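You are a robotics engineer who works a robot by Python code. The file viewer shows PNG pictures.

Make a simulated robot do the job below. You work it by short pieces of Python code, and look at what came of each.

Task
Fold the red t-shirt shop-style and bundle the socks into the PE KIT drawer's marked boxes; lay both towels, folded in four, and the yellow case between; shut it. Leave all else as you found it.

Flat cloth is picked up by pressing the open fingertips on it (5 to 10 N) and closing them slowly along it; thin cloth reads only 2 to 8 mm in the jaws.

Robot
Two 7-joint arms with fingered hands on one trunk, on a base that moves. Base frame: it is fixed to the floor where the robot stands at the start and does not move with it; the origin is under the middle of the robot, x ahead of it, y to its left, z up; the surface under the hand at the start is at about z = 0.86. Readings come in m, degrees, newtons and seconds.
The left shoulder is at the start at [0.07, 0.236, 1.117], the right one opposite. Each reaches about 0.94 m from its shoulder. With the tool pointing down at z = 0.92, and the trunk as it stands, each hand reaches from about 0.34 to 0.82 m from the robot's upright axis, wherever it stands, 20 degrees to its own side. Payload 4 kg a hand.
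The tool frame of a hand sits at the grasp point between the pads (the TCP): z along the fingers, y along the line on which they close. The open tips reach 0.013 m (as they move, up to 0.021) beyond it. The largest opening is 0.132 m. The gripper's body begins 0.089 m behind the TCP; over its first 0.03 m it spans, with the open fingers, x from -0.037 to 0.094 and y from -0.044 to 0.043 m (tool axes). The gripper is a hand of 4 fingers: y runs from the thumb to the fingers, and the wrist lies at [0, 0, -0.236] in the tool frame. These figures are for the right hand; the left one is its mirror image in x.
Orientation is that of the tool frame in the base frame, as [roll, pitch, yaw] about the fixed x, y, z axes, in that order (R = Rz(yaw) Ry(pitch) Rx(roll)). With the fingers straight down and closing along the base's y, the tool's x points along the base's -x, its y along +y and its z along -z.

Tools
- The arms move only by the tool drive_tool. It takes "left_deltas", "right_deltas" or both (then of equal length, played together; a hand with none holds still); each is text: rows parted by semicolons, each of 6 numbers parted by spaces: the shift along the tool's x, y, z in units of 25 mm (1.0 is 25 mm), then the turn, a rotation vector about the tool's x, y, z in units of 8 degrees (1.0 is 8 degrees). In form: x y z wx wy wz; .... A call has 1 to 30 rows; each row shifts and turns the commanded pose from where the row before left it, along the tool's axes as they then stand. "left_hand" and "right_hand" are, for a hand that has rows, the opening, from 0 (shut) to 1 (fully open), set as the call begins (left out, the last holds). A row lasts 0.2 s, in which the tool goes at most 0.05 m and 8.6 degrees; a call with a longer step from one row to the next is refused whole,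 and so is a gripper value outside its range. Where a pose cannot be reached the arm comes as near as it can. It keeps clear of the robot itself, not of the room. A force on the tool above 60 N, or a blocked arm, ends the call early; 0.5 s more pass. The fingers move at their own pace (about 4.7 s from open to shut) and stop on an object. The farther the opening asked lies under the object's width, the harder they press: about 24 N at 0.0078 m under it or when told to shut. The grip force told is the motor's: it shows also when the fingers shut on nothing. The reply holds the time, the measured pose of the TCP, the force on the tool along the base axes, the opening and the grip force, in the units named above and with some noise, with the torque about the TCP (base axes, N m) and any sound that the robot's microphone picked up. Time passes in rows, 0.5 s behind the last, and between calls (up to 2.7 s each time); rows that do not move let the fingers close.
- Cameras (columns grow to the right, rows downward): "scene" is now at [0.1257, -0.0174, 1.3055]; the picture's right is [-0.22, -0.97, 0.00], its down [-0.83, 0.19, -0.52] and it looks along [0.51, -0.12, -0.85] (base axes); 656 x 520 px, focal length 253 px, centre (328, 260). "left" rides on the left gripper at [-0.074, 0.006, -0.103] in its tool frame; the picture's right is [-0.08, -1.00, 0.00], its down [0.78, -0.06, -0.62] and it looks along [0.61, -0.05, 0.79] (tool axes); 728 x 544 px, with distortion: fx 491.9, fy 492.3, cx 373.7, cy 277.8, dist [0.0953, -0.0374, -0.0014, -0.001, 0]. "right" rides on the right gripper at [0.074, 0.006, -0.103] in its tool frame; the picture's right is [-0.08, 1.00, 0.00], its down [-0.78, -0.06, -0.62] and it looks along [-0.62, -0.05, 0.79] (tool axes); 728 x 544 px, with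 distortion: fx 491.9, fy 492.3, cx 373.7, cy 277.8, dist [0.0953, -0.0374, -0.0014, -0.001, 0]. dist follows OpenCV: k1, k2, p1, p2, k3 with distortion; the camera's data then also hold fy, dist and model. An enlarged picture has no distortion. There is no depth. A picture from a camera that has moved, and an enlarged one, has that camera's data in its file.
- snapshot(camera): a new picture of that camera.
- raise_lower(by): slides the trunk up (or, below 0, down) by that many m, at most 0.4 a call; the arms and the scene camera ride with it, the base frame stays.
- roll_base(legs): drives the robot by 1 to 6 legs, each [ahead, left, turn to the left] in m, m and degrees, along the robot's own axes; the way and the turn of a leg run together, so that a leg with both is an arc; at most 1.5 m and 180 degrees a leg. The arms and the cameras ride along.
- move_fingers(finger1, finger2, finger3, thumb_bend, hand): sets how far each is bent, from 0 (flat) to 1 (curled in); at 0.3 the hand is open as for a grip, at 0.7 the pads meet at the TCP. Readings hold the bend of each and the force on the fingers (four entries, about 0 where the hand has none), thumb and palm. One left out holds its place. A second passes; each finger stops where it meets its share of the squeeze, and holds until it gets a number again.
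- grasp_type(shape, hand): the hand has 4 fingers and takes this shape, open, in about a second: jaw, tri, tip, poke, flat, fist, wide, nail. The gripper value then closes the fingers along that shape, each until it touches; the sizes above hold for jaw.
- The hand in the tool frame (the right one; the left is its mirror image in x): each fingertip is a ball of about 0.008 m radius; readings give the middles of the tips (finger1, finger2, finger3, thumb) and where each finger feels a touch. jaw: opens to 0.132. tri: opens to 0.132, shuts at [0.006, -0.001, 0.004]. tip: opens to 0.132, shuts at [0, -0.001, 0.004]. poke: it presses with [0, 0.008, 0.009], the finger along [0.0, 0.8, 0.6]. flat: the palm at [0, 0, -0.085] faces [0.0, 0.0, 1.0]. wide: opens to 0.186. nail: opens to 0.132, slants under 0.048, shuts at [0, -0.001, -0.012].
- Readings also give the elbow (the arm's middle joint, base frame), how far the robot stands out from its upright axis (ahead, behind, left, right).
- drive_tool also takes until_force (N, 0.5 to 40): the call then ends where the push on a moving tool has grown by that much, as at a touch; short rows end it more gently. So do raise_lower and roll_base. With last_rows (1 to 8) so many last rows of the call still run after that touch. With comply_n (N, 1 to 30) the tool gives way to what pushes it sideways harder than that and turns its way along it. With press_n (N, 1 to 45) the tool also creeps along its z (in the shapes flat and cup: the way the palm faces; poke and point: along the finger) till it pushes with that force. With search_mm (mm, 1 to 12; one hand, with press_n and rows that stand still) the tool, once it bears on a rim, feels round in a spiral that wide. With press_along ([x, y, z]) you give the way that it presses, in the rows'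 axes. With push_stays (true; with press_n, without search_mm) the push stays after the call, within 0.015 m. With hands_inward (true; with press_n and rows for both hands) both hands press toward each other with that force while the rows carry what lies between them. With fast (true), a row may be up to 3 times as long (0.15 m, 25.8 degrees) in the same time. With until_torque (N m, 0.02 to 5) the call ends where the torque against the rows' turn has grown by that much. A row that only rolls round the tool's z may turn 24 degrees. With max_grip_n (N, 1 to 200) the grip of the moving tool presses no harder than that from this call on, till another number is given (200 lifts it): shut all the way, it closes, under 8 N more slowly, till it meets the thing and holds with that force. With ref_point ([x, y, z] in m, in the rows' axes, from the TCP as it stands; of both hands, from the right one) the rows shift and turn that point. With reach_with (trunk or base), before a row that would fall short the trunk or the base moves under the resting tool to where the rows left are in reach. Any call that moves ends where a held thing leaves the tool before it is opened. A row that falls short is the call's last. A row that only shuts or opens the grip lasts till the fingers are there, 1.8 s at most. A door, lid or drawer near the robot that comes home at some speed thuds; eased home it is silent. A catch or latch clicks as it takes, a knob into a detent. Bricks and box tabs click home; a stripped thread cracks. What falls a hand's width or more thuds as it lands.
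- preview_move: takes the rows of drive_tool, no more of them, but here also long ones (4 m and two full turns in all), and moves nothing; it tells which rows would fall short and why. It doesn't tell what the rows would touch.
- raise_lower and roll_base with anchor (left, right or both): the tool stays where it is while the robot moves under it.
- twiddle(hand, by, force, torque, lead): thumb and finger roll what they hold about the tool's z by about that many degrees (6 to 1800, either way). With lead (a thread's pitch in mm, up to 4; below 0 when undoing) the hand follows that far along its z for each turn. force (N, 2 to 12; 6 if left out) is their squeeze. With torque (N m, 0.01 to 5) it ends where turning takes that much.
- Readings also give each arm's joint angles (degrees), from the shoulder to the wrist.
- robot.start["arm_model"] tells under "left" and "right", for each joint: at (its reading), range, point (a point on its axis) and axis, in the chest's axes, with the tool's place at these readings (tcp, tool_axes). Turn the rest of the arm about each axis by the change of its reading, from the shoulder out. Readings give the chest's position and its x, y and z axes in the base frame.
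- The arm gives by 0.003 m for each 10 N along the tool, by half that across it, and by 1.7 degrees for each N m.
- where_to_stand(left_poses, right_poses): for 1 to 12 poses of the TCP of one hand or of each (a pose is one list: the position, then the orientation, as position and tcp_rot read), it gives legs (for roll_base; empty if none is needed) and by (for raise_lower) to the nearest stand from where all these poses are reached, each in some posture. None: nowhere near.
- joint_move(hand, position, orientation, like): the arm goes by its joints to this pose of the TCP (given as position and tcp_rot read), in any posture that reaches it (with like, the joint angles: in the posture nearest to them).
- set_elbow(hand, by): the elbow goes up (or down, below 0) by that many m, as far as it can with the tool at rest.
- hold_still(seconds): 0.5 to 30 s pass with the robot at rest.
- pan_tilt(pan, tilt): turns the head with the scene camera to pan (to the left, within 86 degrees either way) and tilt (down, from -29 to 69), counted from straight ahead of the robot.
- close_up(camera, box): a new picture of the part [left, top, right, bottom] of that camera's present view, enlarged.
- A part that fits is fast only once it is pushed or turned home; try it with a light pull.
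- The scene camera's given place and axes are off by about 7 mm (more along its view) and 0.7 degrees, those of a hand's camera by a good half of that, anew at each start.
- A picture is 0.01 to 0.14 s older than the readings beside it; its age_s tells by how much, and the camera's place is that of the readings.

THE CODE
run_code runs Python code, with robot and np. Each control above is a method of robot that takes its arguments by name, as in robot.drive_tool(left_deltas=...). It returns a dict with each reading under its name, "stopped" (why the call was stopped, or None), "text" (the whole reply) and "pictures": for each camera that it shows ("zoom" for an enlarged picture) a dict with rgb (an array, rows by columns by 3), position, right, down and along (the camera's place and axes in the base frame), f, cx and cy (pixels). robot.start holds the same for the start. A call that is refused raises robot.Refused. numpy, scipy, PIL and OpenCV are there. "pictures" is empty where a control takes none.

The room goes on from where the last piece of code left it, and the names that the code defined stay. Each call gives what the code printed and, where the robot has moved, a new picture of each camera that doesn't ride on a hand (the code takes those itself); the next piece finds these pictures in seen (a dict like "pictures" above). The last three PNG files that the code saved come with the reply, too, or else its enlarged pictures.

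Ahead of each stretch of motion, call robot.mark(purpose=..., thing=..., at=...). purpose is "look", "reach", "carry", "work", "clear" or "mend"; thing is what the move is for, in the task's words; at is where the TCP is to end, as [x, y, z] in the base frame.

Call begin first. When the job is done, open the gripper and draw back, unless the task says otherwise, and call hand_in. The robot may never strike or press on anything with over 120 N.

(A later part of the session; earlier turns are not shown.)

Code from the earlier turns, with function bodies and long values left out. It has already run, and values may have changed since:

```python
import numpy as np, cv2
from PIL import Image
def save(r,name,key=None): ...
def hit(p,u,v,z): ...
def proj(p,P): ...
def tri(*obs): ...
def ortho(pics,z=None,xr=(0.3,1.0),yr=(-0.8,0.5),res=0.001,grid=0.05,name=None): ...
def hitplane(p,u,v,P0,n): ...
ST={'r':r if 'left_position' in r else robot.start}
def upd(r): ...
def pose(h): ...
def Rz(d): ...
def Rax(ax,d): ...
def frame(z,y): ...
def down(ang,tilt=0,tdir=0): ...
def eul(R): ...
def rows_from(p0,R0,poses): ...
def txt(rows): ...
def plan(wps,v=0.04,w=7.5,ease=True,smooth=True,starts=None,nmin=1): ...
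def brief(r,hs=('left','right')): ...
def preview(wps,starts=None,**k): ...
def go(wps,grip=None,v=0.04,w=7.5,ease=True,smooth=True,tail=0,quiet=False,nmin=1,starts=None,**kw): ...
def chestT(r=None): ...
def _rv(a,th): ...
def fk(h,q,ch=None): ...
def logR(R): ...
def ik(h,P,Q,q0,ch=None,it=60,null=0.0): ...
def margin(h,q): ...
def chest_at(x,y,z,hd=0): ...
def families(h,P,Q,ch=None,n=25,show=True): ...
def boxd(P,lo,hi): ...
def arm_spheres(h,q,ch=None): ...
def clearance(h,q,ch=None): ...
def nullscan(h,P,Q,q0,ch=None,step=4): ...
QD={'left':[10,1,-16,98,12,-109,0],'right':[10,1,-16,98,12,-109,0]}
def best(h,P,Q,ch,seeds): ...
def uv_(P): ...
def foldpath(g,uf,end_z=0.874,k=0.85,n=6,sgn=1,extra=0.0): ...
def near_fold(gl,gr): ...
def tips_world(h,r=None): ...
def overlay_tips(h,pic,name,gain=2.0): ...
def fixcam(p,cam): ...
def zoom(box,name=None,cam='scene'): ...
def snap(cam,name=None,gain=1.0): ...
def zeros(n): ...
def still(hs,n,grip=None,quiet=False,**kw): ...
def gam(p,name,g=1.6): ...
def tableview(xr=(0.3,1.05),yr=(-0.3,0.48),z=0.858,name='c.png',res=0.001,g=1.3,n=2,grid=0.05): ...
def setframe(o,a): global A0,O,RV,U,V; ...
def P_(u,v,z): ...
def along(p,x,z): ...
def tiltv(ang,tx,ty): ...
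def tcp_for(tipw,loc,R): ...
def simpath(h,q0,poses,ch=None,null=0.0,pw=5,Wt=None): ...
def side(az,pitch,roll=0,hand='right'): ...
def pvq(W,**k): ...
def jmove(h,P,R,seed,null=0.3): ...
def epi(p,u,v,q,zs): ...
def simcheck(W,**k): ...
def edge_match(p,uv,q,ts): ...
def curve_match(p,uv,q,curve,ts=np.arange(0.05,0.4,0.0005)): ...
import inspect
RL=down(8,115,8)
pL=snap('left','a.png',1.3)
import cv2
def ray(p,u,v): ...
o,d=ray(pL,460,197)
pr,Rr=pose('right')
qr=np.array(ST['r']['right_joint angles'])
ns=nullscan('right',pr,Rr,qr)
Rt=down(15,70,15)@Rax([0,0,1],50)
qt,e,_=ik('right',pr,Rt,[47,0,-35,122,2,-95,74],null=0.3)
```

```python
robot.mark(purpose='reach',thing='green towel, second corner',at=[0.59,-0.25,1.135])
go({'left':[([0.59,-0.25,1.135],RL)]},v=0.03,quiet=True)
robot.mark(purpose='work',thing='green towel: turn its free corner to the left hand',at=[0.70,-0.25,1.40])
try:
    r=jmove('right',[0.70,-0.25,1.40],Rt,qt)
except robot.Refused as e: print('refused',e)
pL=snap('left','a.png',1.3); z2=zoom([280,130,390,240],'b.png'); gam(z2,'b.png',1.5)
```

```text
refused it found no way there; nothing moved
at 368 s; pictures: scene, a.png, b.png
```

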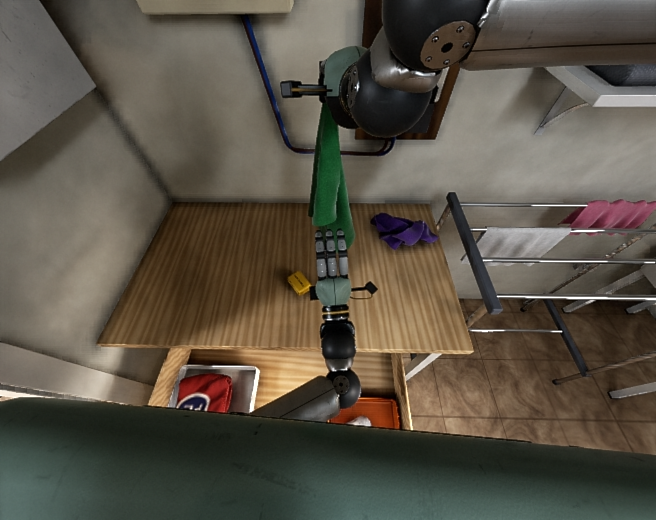

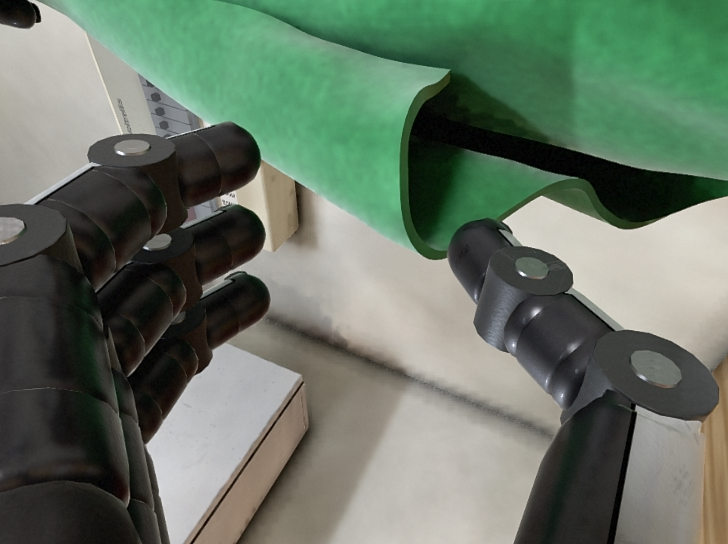

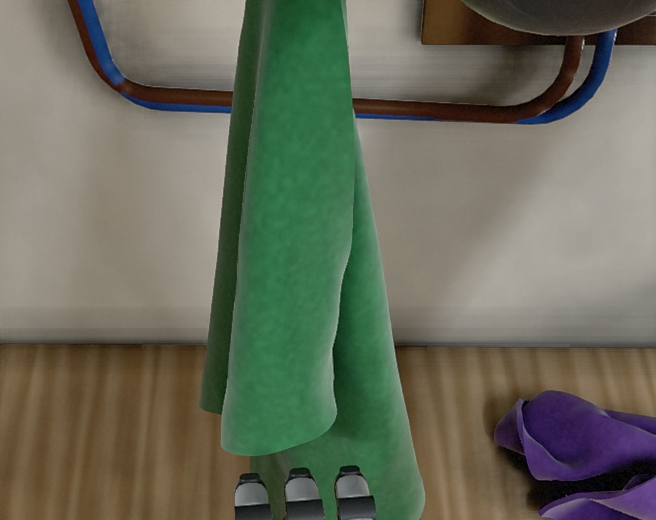

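```python
print(tri((pL,449,75),(z2,337,412)))
for P in ([0.70,-0.253,1.399],[0.72,-0.27,1.399]):
  for yaw,tilt in ((22,70),(30,70),(40,70),(15,85),(25,85),(20,100)):
    R=down(yaw,tilt,yaw)
    ns=nullscan('right',np.array(P),R,qr)
    if ns: print(P,yaw,tilt,len(ns),np.round(ns[0]),np.round(ns[-1]),'max|q5|',max(abs(q[4]) for q in ns).round(),'elbow z',np.round([fk('right',ns[0])[2][3][2],fk('right',ns[-1])[2][3][2]],2))
```

```text
(array([ 0.6653, -0.2603,  1.1346]), [0.0051, 0.0051])
[0.7, -0.253, 1.399] 22 70 15 [ 150.   16. -130.  122.  -31.  -30.  170.] [ 91.  25. -60. 118. -83. -49. 145.] max|q5| 83.0 elbow z [1.68 1.41]
[0.7, -0.253, 1.399] 30 70 22 [ 158.   12. -147.  123.   -5.  -26.  161.] [ 75.  23. -41. 118. -82. -48. 123.] max|q5| 82.0 elbow z [1.7  1.33]
[0.7, -0.253, 1.399] 40 70 24 [ 151.   23. -145.  121.    2.  -19.  142.] [ 64.  19. -26. 115. -82. -41. 104.] max|q5| 82.0 elbow z [1.67 1.28]
[0.7, -0.253, 1.399] 15 85 44 [ 31. -20. -39. 124.  66. -62. -55.] [114.  22. -96. 123. -69. -64. 170.] max|q5| 75.0 elbow z [1.13 1.53]
[0.7, -0.253, 1.399] 25 85 39 [ 151.   10. -144.  127.   -7.  -53.  162.] [ 22. -23. -20. 127.   8. -71. -20.] max|q5| 36.0 elbow z [1.68 1.11]
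[0.7, -0.253, 1.399] 20 100 5 [ 141.    6. -147.  126.   10.  -79.  146.] [ 141.    4. -143.  126.  -13.  -79.  167.] max|q5| 13.0 elbow z [1.65 1.65]
[0.72, -0.27, 1.399] 22 70 20 [ 158.    8. -145.  121.  -15.  -28.  172.] [ 82.  24. -51. 116. -83. -51. 134.] max|q5| 83.0 elbow z [1.7  1.37]
[0.72, -0.27, 1.399] 30 70 23 [ 154.   16. -146.  120.   -6.  -25.  155.] [ 69.  21. -33. 115. -83. -49. 114.] max|q5| 83.0 elbow z [1.69 1.3 ]
[0.72, -0.27, 1.399] 40 70 25 [ 149.   25. -146.  118.    3.  -16.  139.] [ 62.  17. -21. 112. -84. -41.  97.] max|q5| 84.0 elbow z [1.66 1.26]
[0.72, -0.27, 1.399] 15 85 40 [ 130.   21. -117.  123.  -48.  -59.  169.] [ 30. -19. -33. 123.  53. -64. -47.] max|q5| 54.0 elbow z [1.6  1.13]
[0.72, -0.27, 1.399] 25 85 36 [ 148.   15. -146.  125.   -1.  -51.  152.] [ 25. -22. -11. 125. -16. -70.  -1.] max|q5| 36.0 elbow z [1.67 1.12]
at 368 s; pictures: none, as the robot has not moved
```

```python
R1=down(20,85,20)
robot.mark(purpose='work',thing='green towel: turn its free corner to the left hand',at=[0.705,-0.255,1.40])
go({'right':[([0.705,-0.255,1.40],R1)]},v=0.02,w=6)
r=upd(robot.set_elbow(hand='right',by=-0.36));brief(r,['right'])
for roll in (45,60):
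    simcheck({'right':[([0.705,-0.255,1.40],down(15,80,15)@Rax([0,0,1],roll))]},v=0.02,w=6)
```

```text
t=369.7 stop=None base=[0.0818, -0.2679, -1.4] chestz=1.394
 right p=[0.704, -0.2534, 1.401] rot=[94.9, 0.0, 110.2] F=[0.9, 0.6, -0.2] w=0.0000 g=23.7 elb=[0.435, -0.6589, 1.5209]
   q=[114.8, 30.4, -100.2, 125.9, -43.8, -61.7, 146.3] ff=[0.0, 0.1, 0.1, 0.0, 0.1, 0.1]
  right joints allow a turn about the tool's z of: [200.0, -360.0]
t=372.8 stop=None base=[0.0818, -0.2679, -1.4] chestz=1.393
 right p=[0.7035, -0.2518, 1.4013] rot=[94.9, 0.1, 110.0] F=[0.7, 0.6, -0.3] w=0.0000 g=24.4 elb=[0.404, -0.5709, 1.1641]
   q=[44.2, 13.8, -42.7, 126.9, 6.3, -73.8, 30.9] ff=[0.0, 0.1, 0.1, 0.0, 0.1, 0.0]
right end q [ 53.  14. -54. 124.  35. -83.  60.] elbow [ 0.43 -0.57  1.2 ] min margin 18 clear 0.171 rack
every row is in reach
right end q [ 54.  13. -56. 124.  43. -84.  69.] elbow [ 0.44 -0.56  1.21] min margin 18 clear 0.171 rack
every row is in reach
at 373 s; pictures: scene
```

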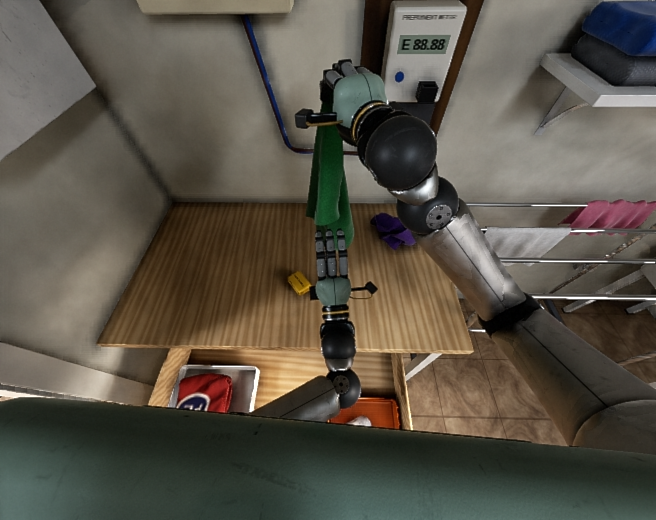

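```python
R2=down(5,78,5)@Rax([0,0,1],40)
W={'right':[([0.705,-0.25,1.40],R2)]}
simcheck(W,v=0.02,w=6)
go(W,v=0.02,w=6,tail=3)
pL=snap('left','a.png',1.3); z2=zoom([280,130,390,240],'b.png'); gam(z2,'b.png',1.5)
```

```text
right end q [ 76.  19. -76. 120.  38. -97.  78.] elbow [ 0.48 -0.59  1.32] min margin 18 clear 0.173 rack
every row is in reach
t=376.2 stop=None base=[0.0818, -0.2679, -1.4] chestz=1.393
 right p=[0.7059, -0.2511, 1.3993] rot=[105.4, -39.0, 85.1] F=[0.7, 0.5, -0.5] w=0.0000 g=24.3 elb=[0.4801, -0.594, 1.325]
   q=[77.2, 18.9, -77.0, 120.3, 38.2, -97.2, 78.8] ff=[0.1, 0.0, 0.0, 0.1, 0.0, 0.0]
  left_mean force: [-2.21, 3.97, 1.42] | right_mean force: [0.71, 0.56, -0.23] | right joints allow a turn about the tool's z of: [110.0, -310.0]
at 377 s; pictures: scene, a.png, b.png
```

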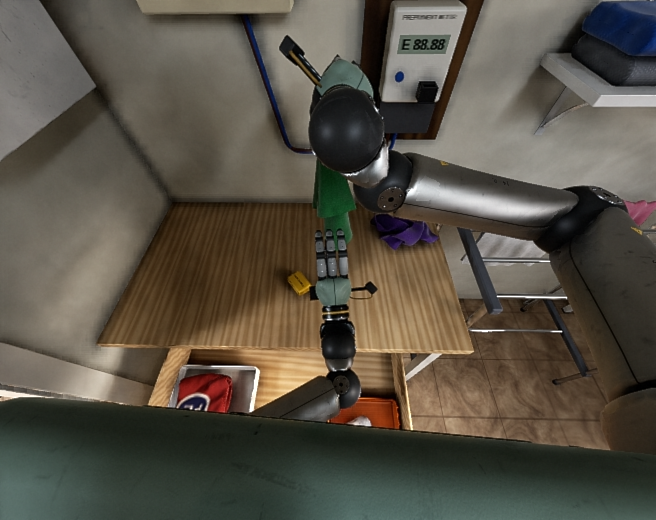

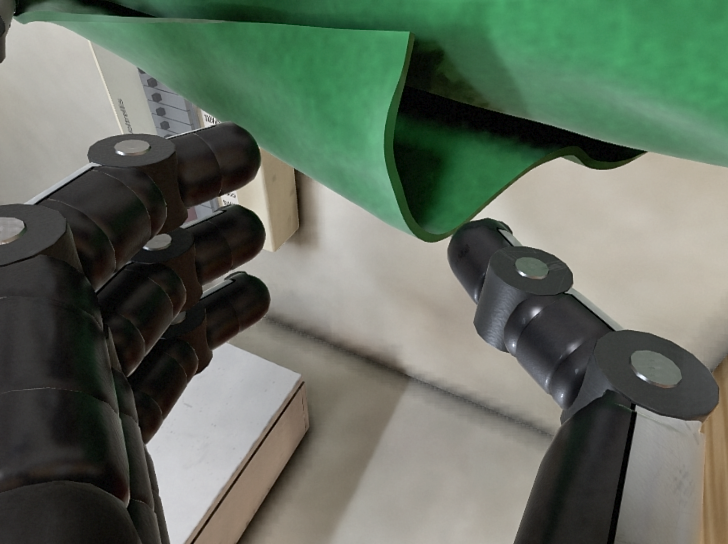

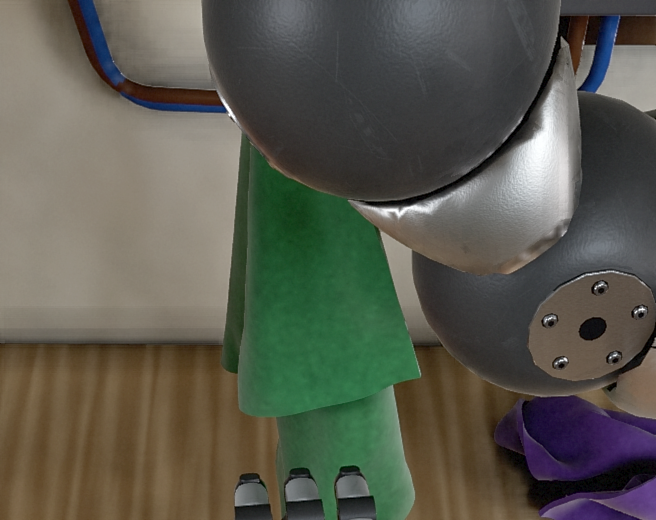

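```python
print(tri((pL,411,32),(z2,420,377)))
curve=[(420,377),(390,386),(350,399),(310,410),(275,416),(250,414),(240,405)]
for uv in [(405,65),(395,100),(387,140),(392,185),(410,228)]:
    print(uv,curve_match(pL,uv,z2,curve))
for uv in [(370,30),(300,27),(220,20)]:
    print(uv,curve_match(pL,uv,z2,[(420,377),(408,325),(393,275),(380,232)]))
```

```text
(array([ 0.6659, -0.2872,  1.1531]), [0.0107, 0.0107])
(405, 65) (array([ 0.6605, -0.2682,  1.15  ]), np.float64(0.45752832020615325))
(395, 100) (array([ 0.6551, -0.2587,  1.1506]), np.float64(0.6879555088759898))
(387, 140) (array([ 0.6496, -0.2469,  1.1506]), np.float64(0.33875025416382826))
(392, 185) (array([ 0.6472, -0.2309,  1.1469]), np.float64(0.547751185557905))
(410, 228) (array([ 0.6567, -0.2055,  1.1417]), np.float64(0.4074015929451743))
(370, 30) (array([ 0.6552, -0.2787,  1.1603]), np.float64(37.89232788141955))
(300, 27) (array([ 0.6406, -0.2812,  1.1764]), np.float64(30.908988823334017))
(220, 20) (array([ 0.6749, -0.2632,  1.2355]), np.float64(19.785993994970116))
at 377 s; pictures: none, as the robot has not moved
```

```python
pL0=snap('left')
RL=down(14,115,14)
W={'left':[([0.622,-0.272,1.158],RL)]}
simcheck(W,v=0.02,w=5)
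robot.mark(purpose='reach',thing='green towel, second corner',at=[0.657,-0.266,1.168])
go(W,grip={'left':0.42},v=0.02,w=5,tail=1)
pL=snap('left','a.png',1.3); Image.fromarray(pL0['rgb']).save('c.png'); z2=zoom([300,170,370,235],'b.png'); gam(z2,'b.png',1.5)
print(tips_world('left'))
```

```text
left end q [  0.  -8. -54.  91.  65.  26. -10.] elbow [ 0.18 -0.1   1.05] min margin 15 clear 0.293 rack
every row is in reach
t=380.9 stop=None base=[0.0818, -0.2679, -1.4] chestz=1.393
 left p=[0.6223, -0.2724, 1.1583] rot=[65.0, -0.1, 103.8] F=[-2.3, 3.7, 1.7] w=0.0543 g=0.1 elb=[0.188, -0.0951, 1.0521]
   q=[2.0, -5.9, -57.5, 91.5, 69.0, 24.1, -8.4] ff=[0.1, 0.0, 0.1, 0.1, 0.0, 0.0]
  left joints allow a turn about the tool's z of: [170.0, -10.0]
[[ 0.6178 -0.2978  1.1928]
 [ 0.613  -0.2746  1.1918]
 [ 0.6065 -0.2528  1.1922]
 [ 0.6409 -0.2682  1.1257]]
at 381 s; pictures: scene, a.png, c.png, b.png
```

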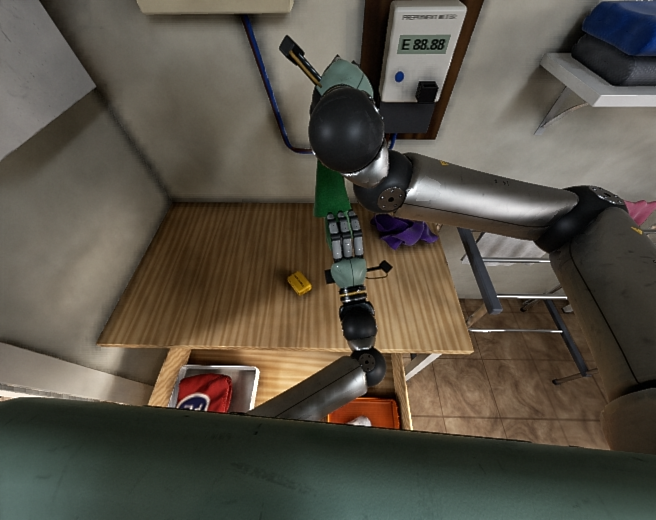

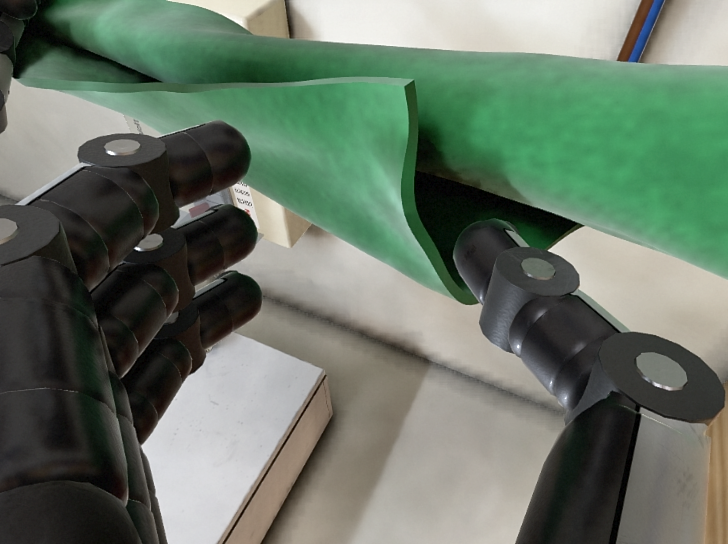

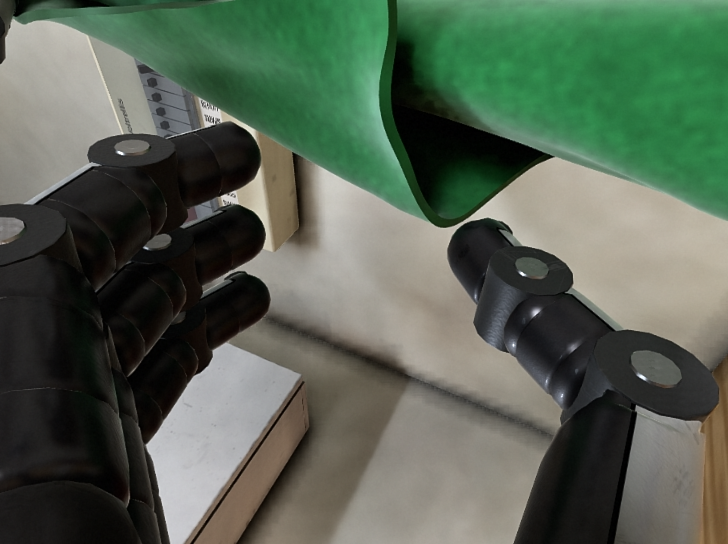

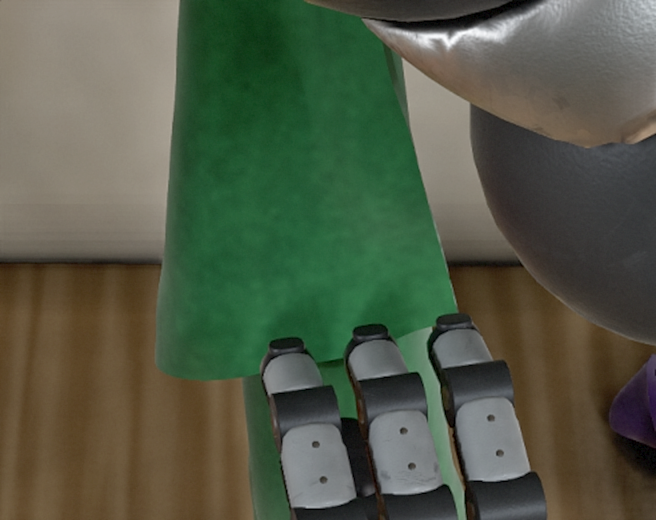

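```python
print(tri((pL,412,80),(z2,460,321)))
curve=[(460,321),(430,328),(395,339),(340,358),(315,363),(250,377),(200,380),(165,374)]
for uv in [(412,120),(409,160),(408,200),(425,245),(450,290)]:
    print(uv,curve_match(pL,uv,z2,curve))
for uv in [(370,81),(300,84),(220,86),(120,86)]:
    print(uv,curve_match(pL,uv,z2,[(460,321),(435,230),(410,130),(388,50)]))
```

```text
(array([ 0.6663, -0.2926,  1.1589]), [0.003, 0.003])
(412, 120) (array([ 0.6632, -0.286 ,  1.1581]), np.float64(0.35659585412014244))
(409, 160) (array([ 0.6595, -0.2754,  1.1571]), np.float64(0.32759741723883534))
(408, 200) (array([ 0.6552, -0.2641,  1.1552]), np.float64(0.3548188771404375))
(425, 245) (array([ 0.6543, -0.2479,  1.1484]), np.float64(0.647393644196853))
(450, 290) (array([ 0.6567, -0.2264,  1.1385]), np.float64(0.3807475747212548))
(370, 81) (array([ 0.6918, -0.277 ,  1.1852]), np.float64(0.7060727529403655))
(300, 84) (array([ 0.6927, -0.2689,  1.2148]), np.float64(0.4270568174337))
(220, 86) (array([ 0.6811, -0.2677,  1.2428]), np.float64(14.453265157348977))
(120, 86) (array([ 0.6571, -0.2747,  1.2646]), np.float64(46.13721935321901))
at 381 s; pictures: none, as the robot has not moved
```

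```python
go({'left':[([0.645,-0.277,1.163],RL),([0.659,-0.275,1.172],RL)]},v=0.012,w=5,tail=1)
pL=snap('left','a.png',1.3); z2=zoom([300,170,370,235],'b.png'); gam(z2,'b.png',1.5)
print(tips_world('left'))
```

```text
t=382.9 stop=None base=[0.0818, -0.2679, -1.4] chestz=1.393
 left p=[0.6595, -0.2744, 1.1714] rot=[65.1, 0.2, 103.9] F=[-2.2, 3.9, 1.1] w=0.0543 g=0.0 elb=[0.2299, -0.0981, 1.0579]
   q=[9.2, -6.2, -58.4, 87.5, 71.8, 18.5, -6.0] ff=[0.0, 0.1, 0.0, 0.0, 0.0, 0.0]
  left joints allow a turn about the tool's z of: [170.0, 0.0]
[[ 0.6551 -0.2996  1.2061]
 [ 0.6502 -0.2765  1.2049]
 [ 0.6437 -0.2546  1.2052]
 [ 0.6781 -0.2703  1.1388]]
at 383 s; pictures: scene, a.png, b.png
```

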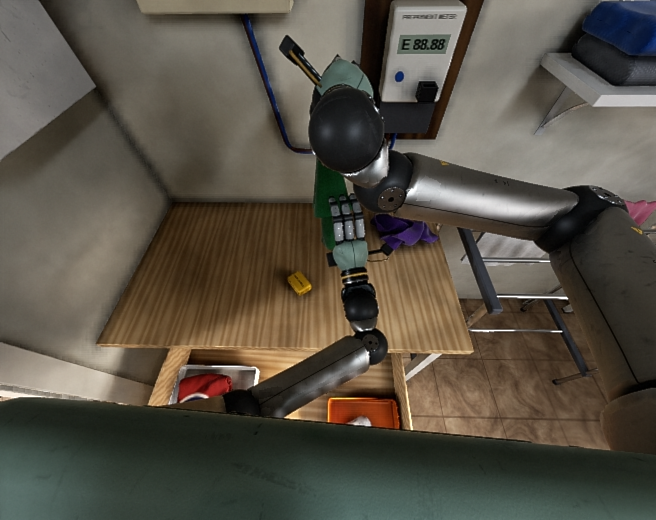

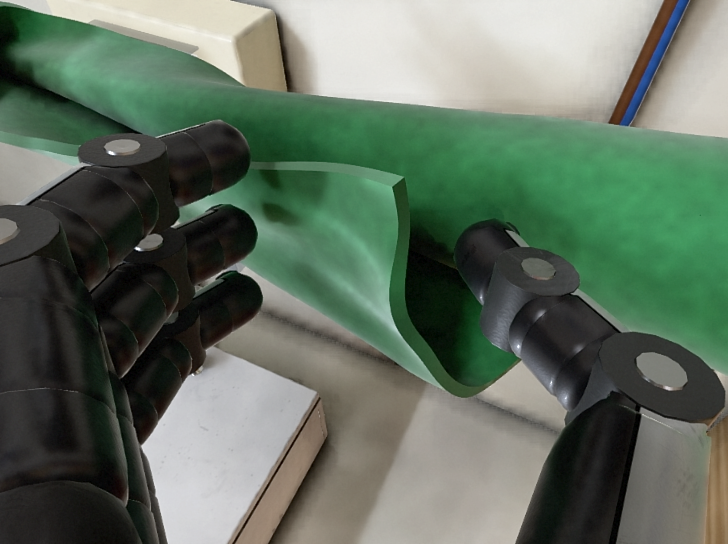

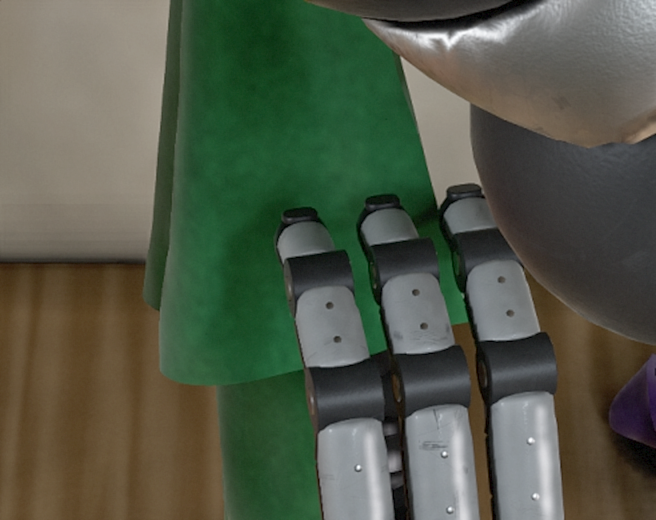

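```python
robot.mark(purpose='reach',thing='green towel, second corner',at=[0.659,-0.275,1.172])
still(['left'],4,grip=0)
pL=snap('left','a.png',1.3); z2=zoom([300,170,370,235],'b.png'); gam(z2,'b.png',1.5)
print(tips_world('left'))
```

```text
t=386.7 stop=None base=[0.0818, -0.2679, -1.4] chestz=1.393
 left p=[0.6595, -0.2744, 1.1713] rot=[65.0, 0.2, 103.9] F=[-2.4, 3.9, 1.3] w=0.0000 g=23.7 elb=[0.2299, -0.0981, 1.0579]
   q=[9.2, -6.2, -58.4, 87.5, 71.8, 18.5, -6.0] ff=[0.0, 0.1, 0.0, 0.0, 0.1, 0.0]
  left_mean force: [-2.34, 3.94, 1.28] | right_mean force: [0.67, 0.67, -0.43] | left joints allow a turn about the tool's z of: [170.0, 0.0]
[[ 0.6674 -0.2969  1.1646]
 [ 0.6618 -0.2738  1.1853]
 [ 0.656  -0.2511  1.1648]
 [ 0.6641 -0.2738  1.1668]]
at 387 s; pictures: scene, a.png, b.png
```

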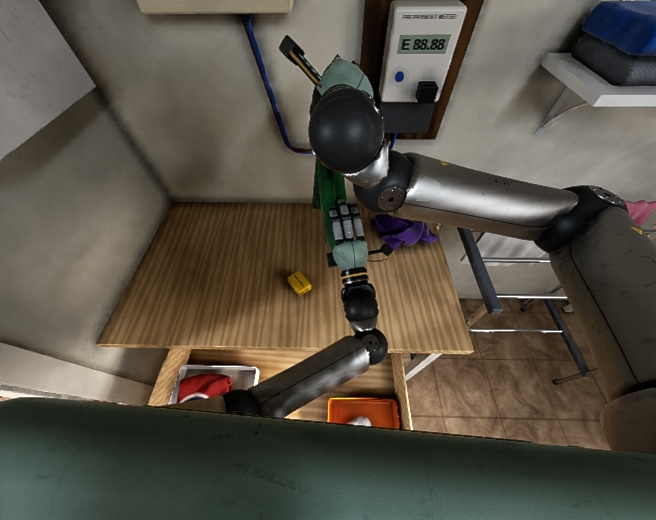

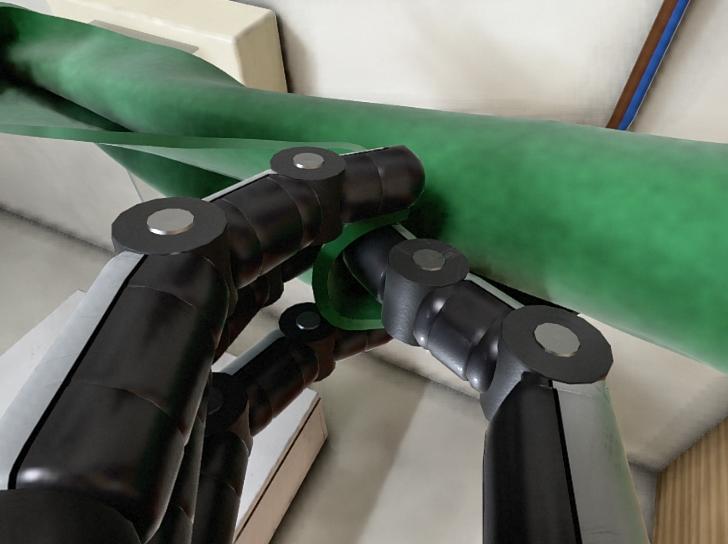

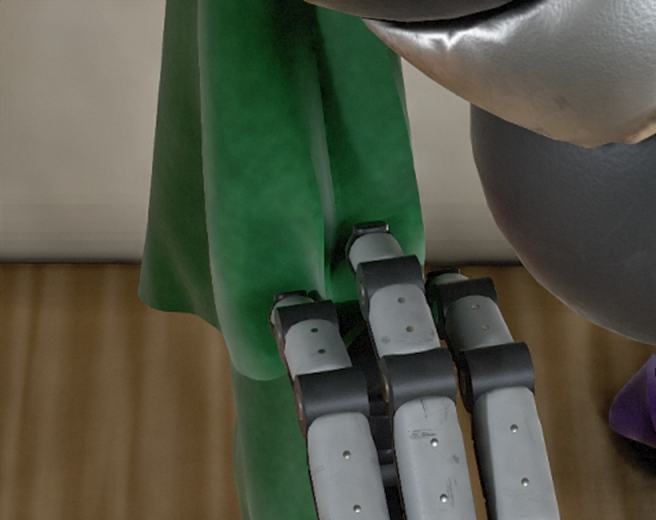

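```python
def lean(h,fwd,inw,yaw=0):
    "hand down, thumb near; leaned inward by inw (in the cloth plane), then pitched forward by fwd, then yawed inward"
    s=-1 if h=='left' else 1
    return Rax([0,0,1],s*yaw)@Rax([0,1,0],-fwd)@Rax([1,0,0],s*inw)@down(0)
print(np.round(lean('left',40,35),2),np.round(lean('right',40,35),2))
for z,f,i in ((1.22,45,40),(1.15,35,35),(1.0,20,30),(0.90,5,30),(0.9,0,25)):
  for x in (0.73,0.55):
    o=[]
    for h,y in (('left',-0.235),('right',-0.485)):
        q,e,pts=ik(h,[x,y,z],lean(h,f,i),QD[h],null=0.3,it=100);o.append((np.round(q).astype(int).tolist(),round(e,3),np.round(pts[3],2).tolist()))
    print(x,z,f,i,o)
```

```text
[[ 0.37  0.77  0.53]
 [ 0.82  0.   -0.57]
 [-0.44  0.64 -0.63]] [[-0.37  0.77  0.53]
 [ 0.82  0.    0.57]
 [ 0.44  0.64 -0.63]]
0.73 1.22 45 40 [([34, -23, 0, 108, 64, -109, -66], np.float64(0.0), [0.36, -0.17, 1.15]), ([44, -23, 33, 105, 32, -115, -64], np.float64(0.028), [0.4, -0.39, 1.18])]
0.55 1.22 45 40 [([22, 11, -36, 144, 82, -115, -39], np.float64(0.004), [0.31, 0.01, 1.08]), ([9, -23, 8, 144, 43, -115, -59], np.float64(0.089), [0.24, -0.37, 1.08])]
0.73 1.15 35 35 [([30, -21, -2, 103, 59, -105, -57], np.float64(0.0), [0.35, -0.16, 1.13]), ([41, -23, 36, 102, 17, -115, -50], np.float64(0.002), [0.39, -0.39, 1.16])]
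0.55 1.15 35 35 [([7, -4, -25, 140, 56, -111, -32], np.float64(0.0), [0.23, -0.07, 1.05]), ([5, -23, 12, 140, 36, -115, -55], np.float64(0.065), [0.21, -0.37, 1.08])]
0.73 1.0 20 30 [([35, -23, 6, 77, 84, -96, -83], np.float64(0.003), [0.37, -0.17, 1.15]), ([34, -14, 23, 83, 43, -106, -63], np.float64(0.0), [0.37, -0.44, 1.13])]
0.55 1.0 20 30 [([-2, -12, -18, 122, 57, -103, -44], np.float64(0.0), [0.18, -0.12, 1.06]), ([6, -23, 24, 121, 27, -115, -54], np.float64(0.013), [0.22, -0.38, 1.07])]
0.73 0.9 5 30 [([32, -20, 27, 63, -25, -89, 11], np.float64(0.0), [0.36, -0.14, 1.13]), ([39, -11, 31, 59, 24, -97, -45], np.float64(0.0), [0.39, -0.46, 1.14])]
0.55 0.9 5 30 [([2, -19, -6, 102, 55, -103, -48], np.float64(0.0), [0.2, -0.15, 1.07]), ([8, -13, 18, 101, 39, -115, -56], np.float64(0.0), [0.23, -0.44, 1.06])]
0.73 0.9 0 25 [([34, -19, 18, 60, -5, -92, 2], np.float64(0.0), [0.37, -0.14, 1.14]), ([40, -8, 24, 56, 22, -98, -36], np.float64(0.0), [0.39, -0.47, 1.15])]
0.55 0.9 0 25 [([4, -14, -12, 100, 47, -106, -32], np.float64(0.0), [0.21, -0.12, 1.06]), ([8, -11, 15, 101, 29, -115, -42], np.float64(0.0), [0.23, -0.45, 1.06])]
at 387 s; pictures: none, as the robot has not moved
```

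```python
W={'left':[([0.68,-0.262,1.18],lean('left',100,5)),([0.71,-0.245,1.195],lean('left',75,22)),([0.74,-0.235,1.21],lean('left',52,35))],
   'right':[([0.715,-0.35,1.385],down(10,76,10)@Rax([0,0,1],25)),([0.73,-0.435,1.32],down(12,68,12)@Rax([0,0,1],10)),([0.74,-0.475,1.21],lean('right',55,12))]}
simcheck(W,v=0.025,w=5)
```

```text
left end q [ 39.  20. -16. 109. -74. -42.  97.] elbow [0.39 0.07 1.15] min margin 10 clear 0.229 cab
right end q [ 25. -17.   5. 120.  33. -91. -47.] elbow [ 0.32 -0.41  1.11] min margin 6 clear 0.168 rack
hand gap [0.232 0.24  0.225 0.24 ]
every row is in reach
at 388 s; pictures: scene
```

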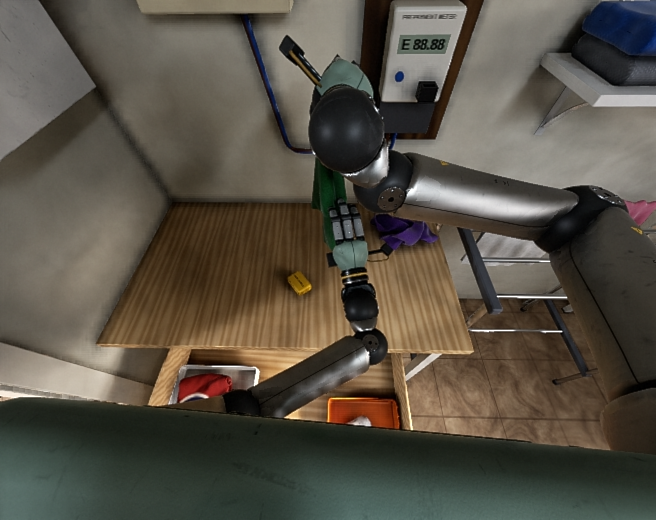

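```python
W={'left':[([0.68,-0.262,1.18],lean('left',98,0)),([0.71,-0.245,1.195],lean('left',72,12)),([0.74,-0.235,1.21],lean('left',50,25))],
   'right':[([0.715,-0.35,1.385],down(10,76,10)@Rax([0,0,1],25)),([0.73,-0.435,1.32],down(12,68,12)@Rax([0,0,1],10)),([0.74,-0.475,1.21],lean('right',55,12))]}
simcheck(W,v=0.025,w=5)
robot.mark(purpose='work',thing='green towel: spread it between both hands',at=[0.74,-0.475,1.21])
go(W,v=0.025,w=5,tail=2)
pL=snap('left','a.png',1.3);pR=snap('right','b.png',1.5); z2=zoom([260,120,480,300],'c.png'); gam(z2,'c.png',1.5)
```

```text
left end q [ 22. -23.   1. 116.   1. -90. -14.] elbow [ 0.31 -0.17  1.11] min margin 0 clear 0.287 back
right end q [ 25. -17.   6. 120.  33. -91. -47.] elbow [ 0.32 -0.41  1.11] min margin 6 clear 0.168 rack
hand gap [0.232 0.24  0.225 0.24 ]
every row is in reach
t=395.2 stop=None base=[0.0818, -0.2679, -1.4] chestz=1.393
 left p=[0.7364, -0.2355, 1.2093] rot=[125.9, 14.7, 71.0] F=[-0.2, 3.1, 0.4] w=0.0000 g=23.9 elb=[0.4312, 0.136, 1.2502]
   q=[57.5, 33.7, -45.8, 114.1, -67.3, -46.1, 123.0] ff=[0.1, 0.0, 0.0, 0.1, 0.0, 0.0]
 right p=[0.74, -0.4751, 1.2103] rot=[124.4, -7.1, 99.7] F=[0.8, 1.9, 0.1] w=0.0000 g=23.8 elb=[0.333, -0.44, 1.103]
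   q=[26.7, -11.0, -1.8, 119.5, 55.4, -93.1, -59.5] ff=[0.1, 0.0, 0.0, 0.0, 0.0, 0.0]
  left_mean force: [0.07, 2.91, 0.36] | right_mean force: [0.99, 1.51, 0.17] | left joints allow a turn about the tool's z of: [330.0, -60.0] | right joints allow a turn about the tool's z of: [240.0, -10.0]
at 396 s; pictures: scene, a.png, b.png, c.png
```

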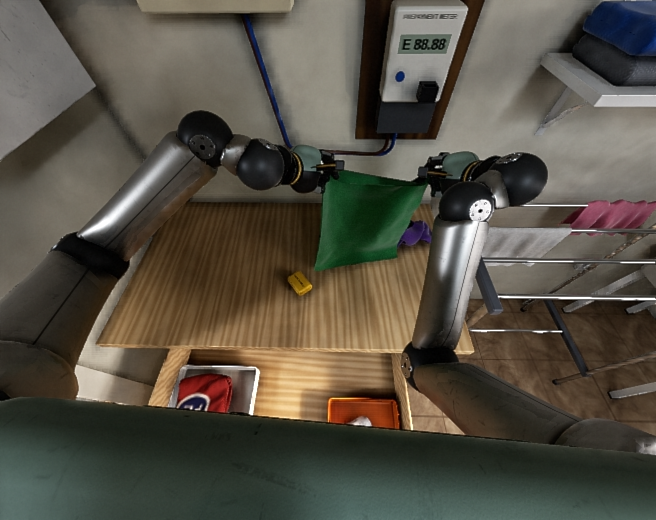

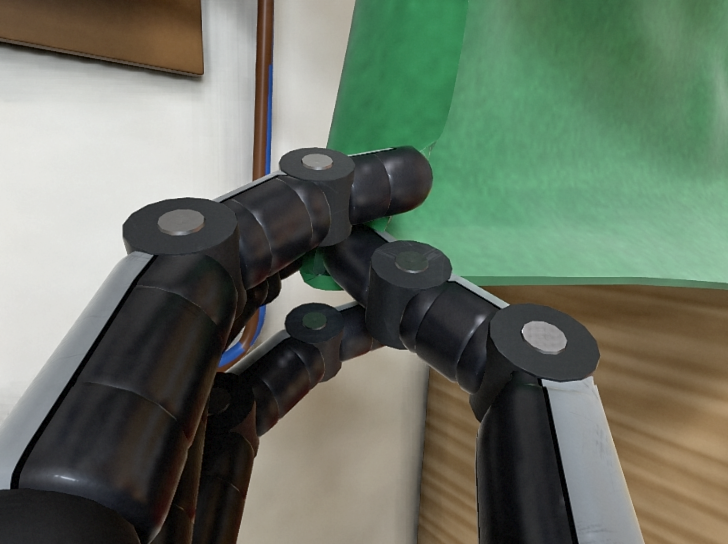

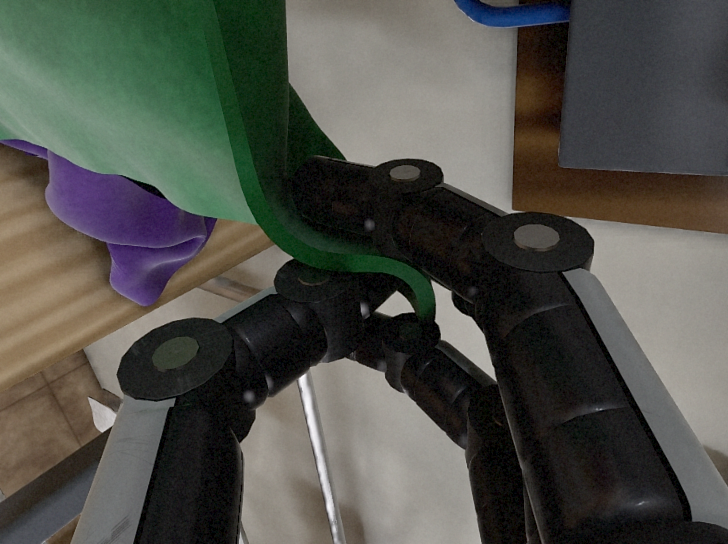

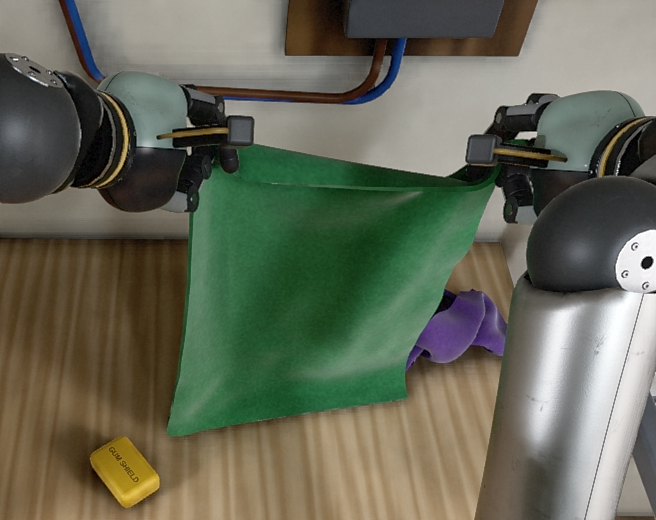

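```python
ql=np.array(ST['r']['left_joint angles']);pl,Rl=pose('left')
for f,i in ((50,25),(55,20),(55,15),(60,25)):
    ns=nullscan('left',pl,lean('left',f,i),ql)
    print(f,i,len(ns),[ (np.round(q).astype(int).tolist(),round(fk('left',q)[2][3][2],2)) for q in ns[::max(1,len(ns)//5)]])
for z in (0.93,0.95,0.97):
    a,b=hit(z2,168,436,z),hit(z2,407,399,z);print(z,np.round(a,3),np.round(b,3),np.linalg.norm(a-b))
print(tips_world('left'),tips_world('right'))
```

```text
50 25 24 [([132, 23, -146, 116, -10, -24, 161], np.float64(1.59)), ([119, 35, -127, 116, -25, -26, 151], np.float64(1.52)), ([103, 41, -105, 115, -37, -29, 143], np.float64(1.45)), ([85, 43, -82, 114, -48, -33, 135], np.float64(1.37)), ([68, 39, -60, 113, -60, -39, 128], np.float64(1.3)), ([54, 30, -39, 112, -72, -46, 120], np.float64(1.23))]
55 20 26 [([132, 18, -146, 118, -15, -33, 167], np.float64(1.6)), ([116, 33, -122, 118, -31, -37, 153], np.float64(1.51)), ([94, 40, -95, 117, -45, -42, 141], np.float64(1.41)), ([72, 39, -67, 116, -57, -48, 131], np.float64(1.31)), ([52, 28, -40, 114, -70, -56, 118], np.float64(1.22)), ([38, 10, -17, 113, -82, -68, 103], np.float64(1.14))]
55 15 20 [([126, 21, -134, 117, -32, -36, 170], np.float64(1.57)), ([111, 31, -114, 116, -45, -40, 159], np.float64(1.49)), ([94, 36, -93, 116, -56, -46, 150], np.float64(1.41)), ([76, 35, -71, 115, -66, -52, 141], np.float64(1.33)), ([60, 28, -49, 113, -76, -59, 132], np.float64(1.25))]
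60 25 34 [([127, 26, -145, 119, -4, -38, 149], np.float64(1.56)), ([104, 42, -114, 119, -21, -40, 133], np.float64(1.45)), ([77, 46, -80, 118, -35, -44, 119], np.float64(1.34)), ([50, 37, -47, 118, -47, -50, 104], np.float64(1.22)), ([32, 16, -18, 117, -61, -59, 84], np.float64(1.12)), ([23, -10, 3, 116, -65, -71, 56], np.float64(1.09))]
0.93 [ 0.631 -0.194  0.93 ] [ 0.696 -0.452  0.93 ] 0.26606559442105937
0.95 [ 0.619 -0.196  0.95 ] [ 0.682 -0.446  0.95 ] 0.25796125100281214
0.97 [ 0.606 -0.198  0.97 ] [ 0.667 -0.44   0.97 ] 0.2498569075845648
[[ 0.7224 -0.2565  1.2089]
 [ 0.7525 -0.2396  1.2153]
 [ 0.7376 -0.2141  1.196 ]
 [ 0.7362 -0.2353  1.2089]] [[ 0.73   -0.4523  1.2056]
 [ 0.7559 -0.4728  1.2178]
 [ 0.7392 -0.4971  1.2005]
 [ 0.7405 -0.4754  1.2116]]
at 396 s; pictures: none, as the robot has not moved
```

```python
z2=zoom([260,120,480,300],'c.png'); gam(z2,'c.png',1.5)
z3=zoom([305,150,385,215],'b.png'); gam(z3,'b.png',1.6)
z4=zoom([385,150,465,215],'a.png'); gam(z4,'a.png',1.6)
```

```text
at 396 s; pictures: c.png, b.png, a.png
```

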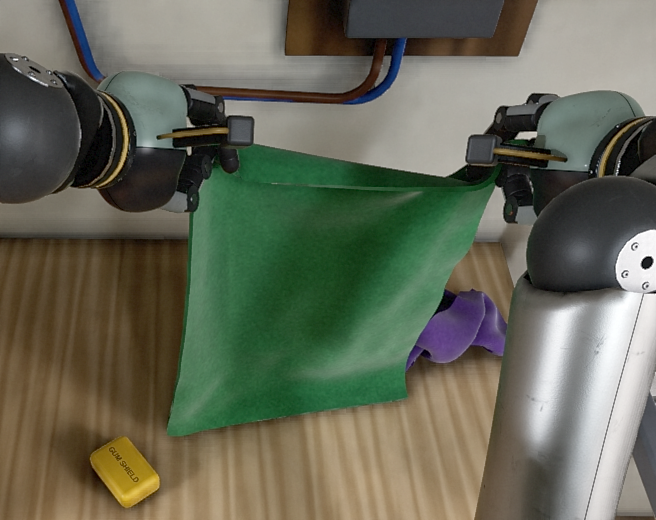

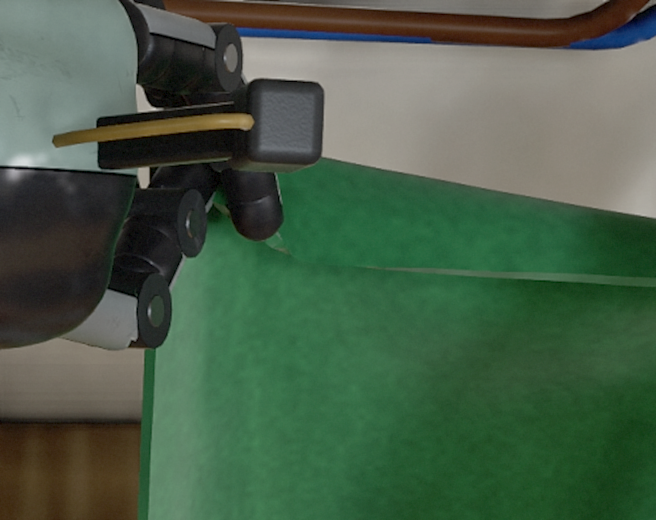

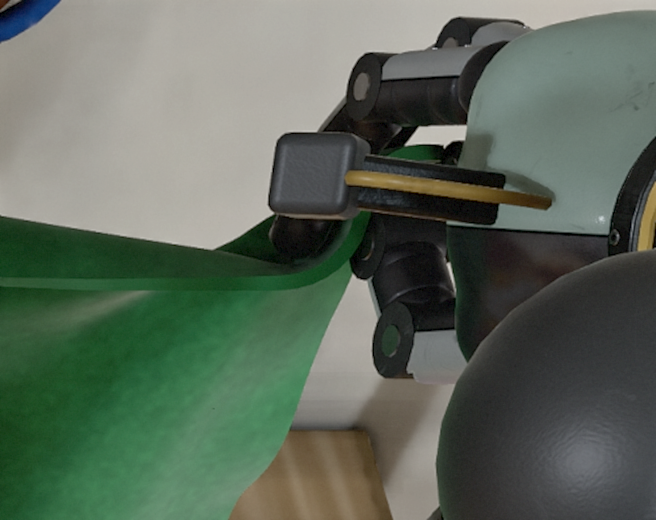

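```python
def both(x,z,f,il=22,ir=12,yl=-0.24,yr=-0.472,dxl=0):
    return ([x+dxl,yl,z],lean('left',f,il)),([x,yr,z],lean('right',f,ir))
def WW(L):
    return {'left':[a for a,b in L],'right':[b for a,b in L]}
L=[both(0.77,1.16,45),both(0.72,1.10,38),both(0.56,0.97,20),both(0.63,0.955,12),both(0.70,0.89,0)]
simcheck(WW(L),v=0.02,w=4)
r=preview(WW(L),v=0.02,w=4)
```

```text
left end q [ 61.  15. -70.  53. -69. -10. 117.] elbow [0.47 0.03 1.23] min margin 14 clear 0.128 cab
right end q [ 31.  -6.   2.  66.  39. -99. -38.] elbow [ 0.36 -0.47  1.11] min margin 8 clear 0.114 rack
hand gap [0.238 0.238 0.232 0.232]
every row is in reach
28 rows: every row is in reach
left fingertips at the last pose, as now bent (base frame): [[0.692, -0.261, 0.899], [0.715, -0.244, 0.881], [0.692, -0.219, 0.881], [0.701, -0.24, 0.89]]
right fingertips at the last pose, as now bent (base frame): [[0.691, -0.451, 0.895], [0.715, -0.472, 0.881], [0.691, -0.496, 0.885], [0.701, -0.474, 0.89]]
at 396 s; pictures: scene
```

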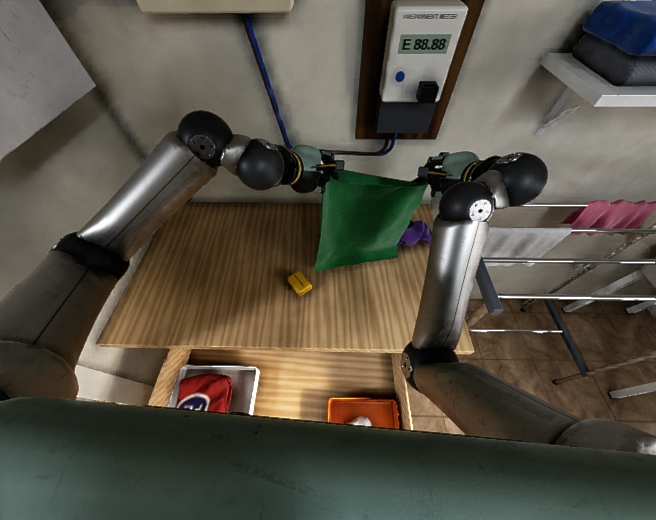

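```python
L=[both(0.78,1.21,38,yl=-0.24,yr=-0.472)]
simcheck(WW(L),v=0.02,w=4)
robot.mark(purpose='work',thing='green towel: lay it flat and fold it in half',at=[0.78,-0.472,1.21])
go(WW(L),v=0.02,w=4,quiet=True)
for h in ('left','right'):
    r=upd(robot.move_fingers(finger1=0.66,finger3=0.66,finger2=0.8,thumb_bend=0.8,hand=h))
brief(r,['left','right'])
pL=snap('left','a.png',1.3);pR=snap('right','b.png',1.5); z2=zoom([260,120,480,300],'c.png'); gam(z2,'c.png',1.5)
```

```text
left end q [ 72.  27. -53.  93. -76. -32. 130.] elbow [0.48 0.1  1.31] min margin 8 clear 0.126 cab
right end q [  41.   -0.   -8.  100.   49. -107.  -41.] elbow [ 0.4  -0.5   1.15] min margin 8 clear 0.194 rack
hand gap [0.239 0.239 0.232 0.232]
every row is in reach
t=399.8 stop=None base=[0.0818, -0.2679, -1.4] chestz=1.393
 left p=[0.7797, -0.2403, 1.2104] rot=[139.9, 17.2, 75.8] F=[0.3, 3.1, -0.1] w=0.0133 g=0.1 elb=[0.474, 0.1011, 1.3161]
   q=[72.8, 27.9, -53.5, 94.2, -76.4, -31.7, 130.9] ff=[0.0, 0.1, 0.0, 0.1, 0.1, 0.1]
 right p=[0.7799, -0.4732, 1.2099] rot=[141.4, -9.1, 97.9] F=[0.8, 1.0, -0.1] w=0.0117 g=0.0 elb=[0.401, -0.5121, 1.151]
   q=[41.0, 1.4, -9.7, 101.2, 52.1, -108.6, -42.2] ff=[0.0, 0.1, 0.0, 0.1, 0.0, 0.0]
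  left_mean force: [0.26, 3.01, -0.01] | right_mean force: [0.8, 1.0, -0.04]
at 401 s; pictures: scene, a.png, b.png, c.png
```

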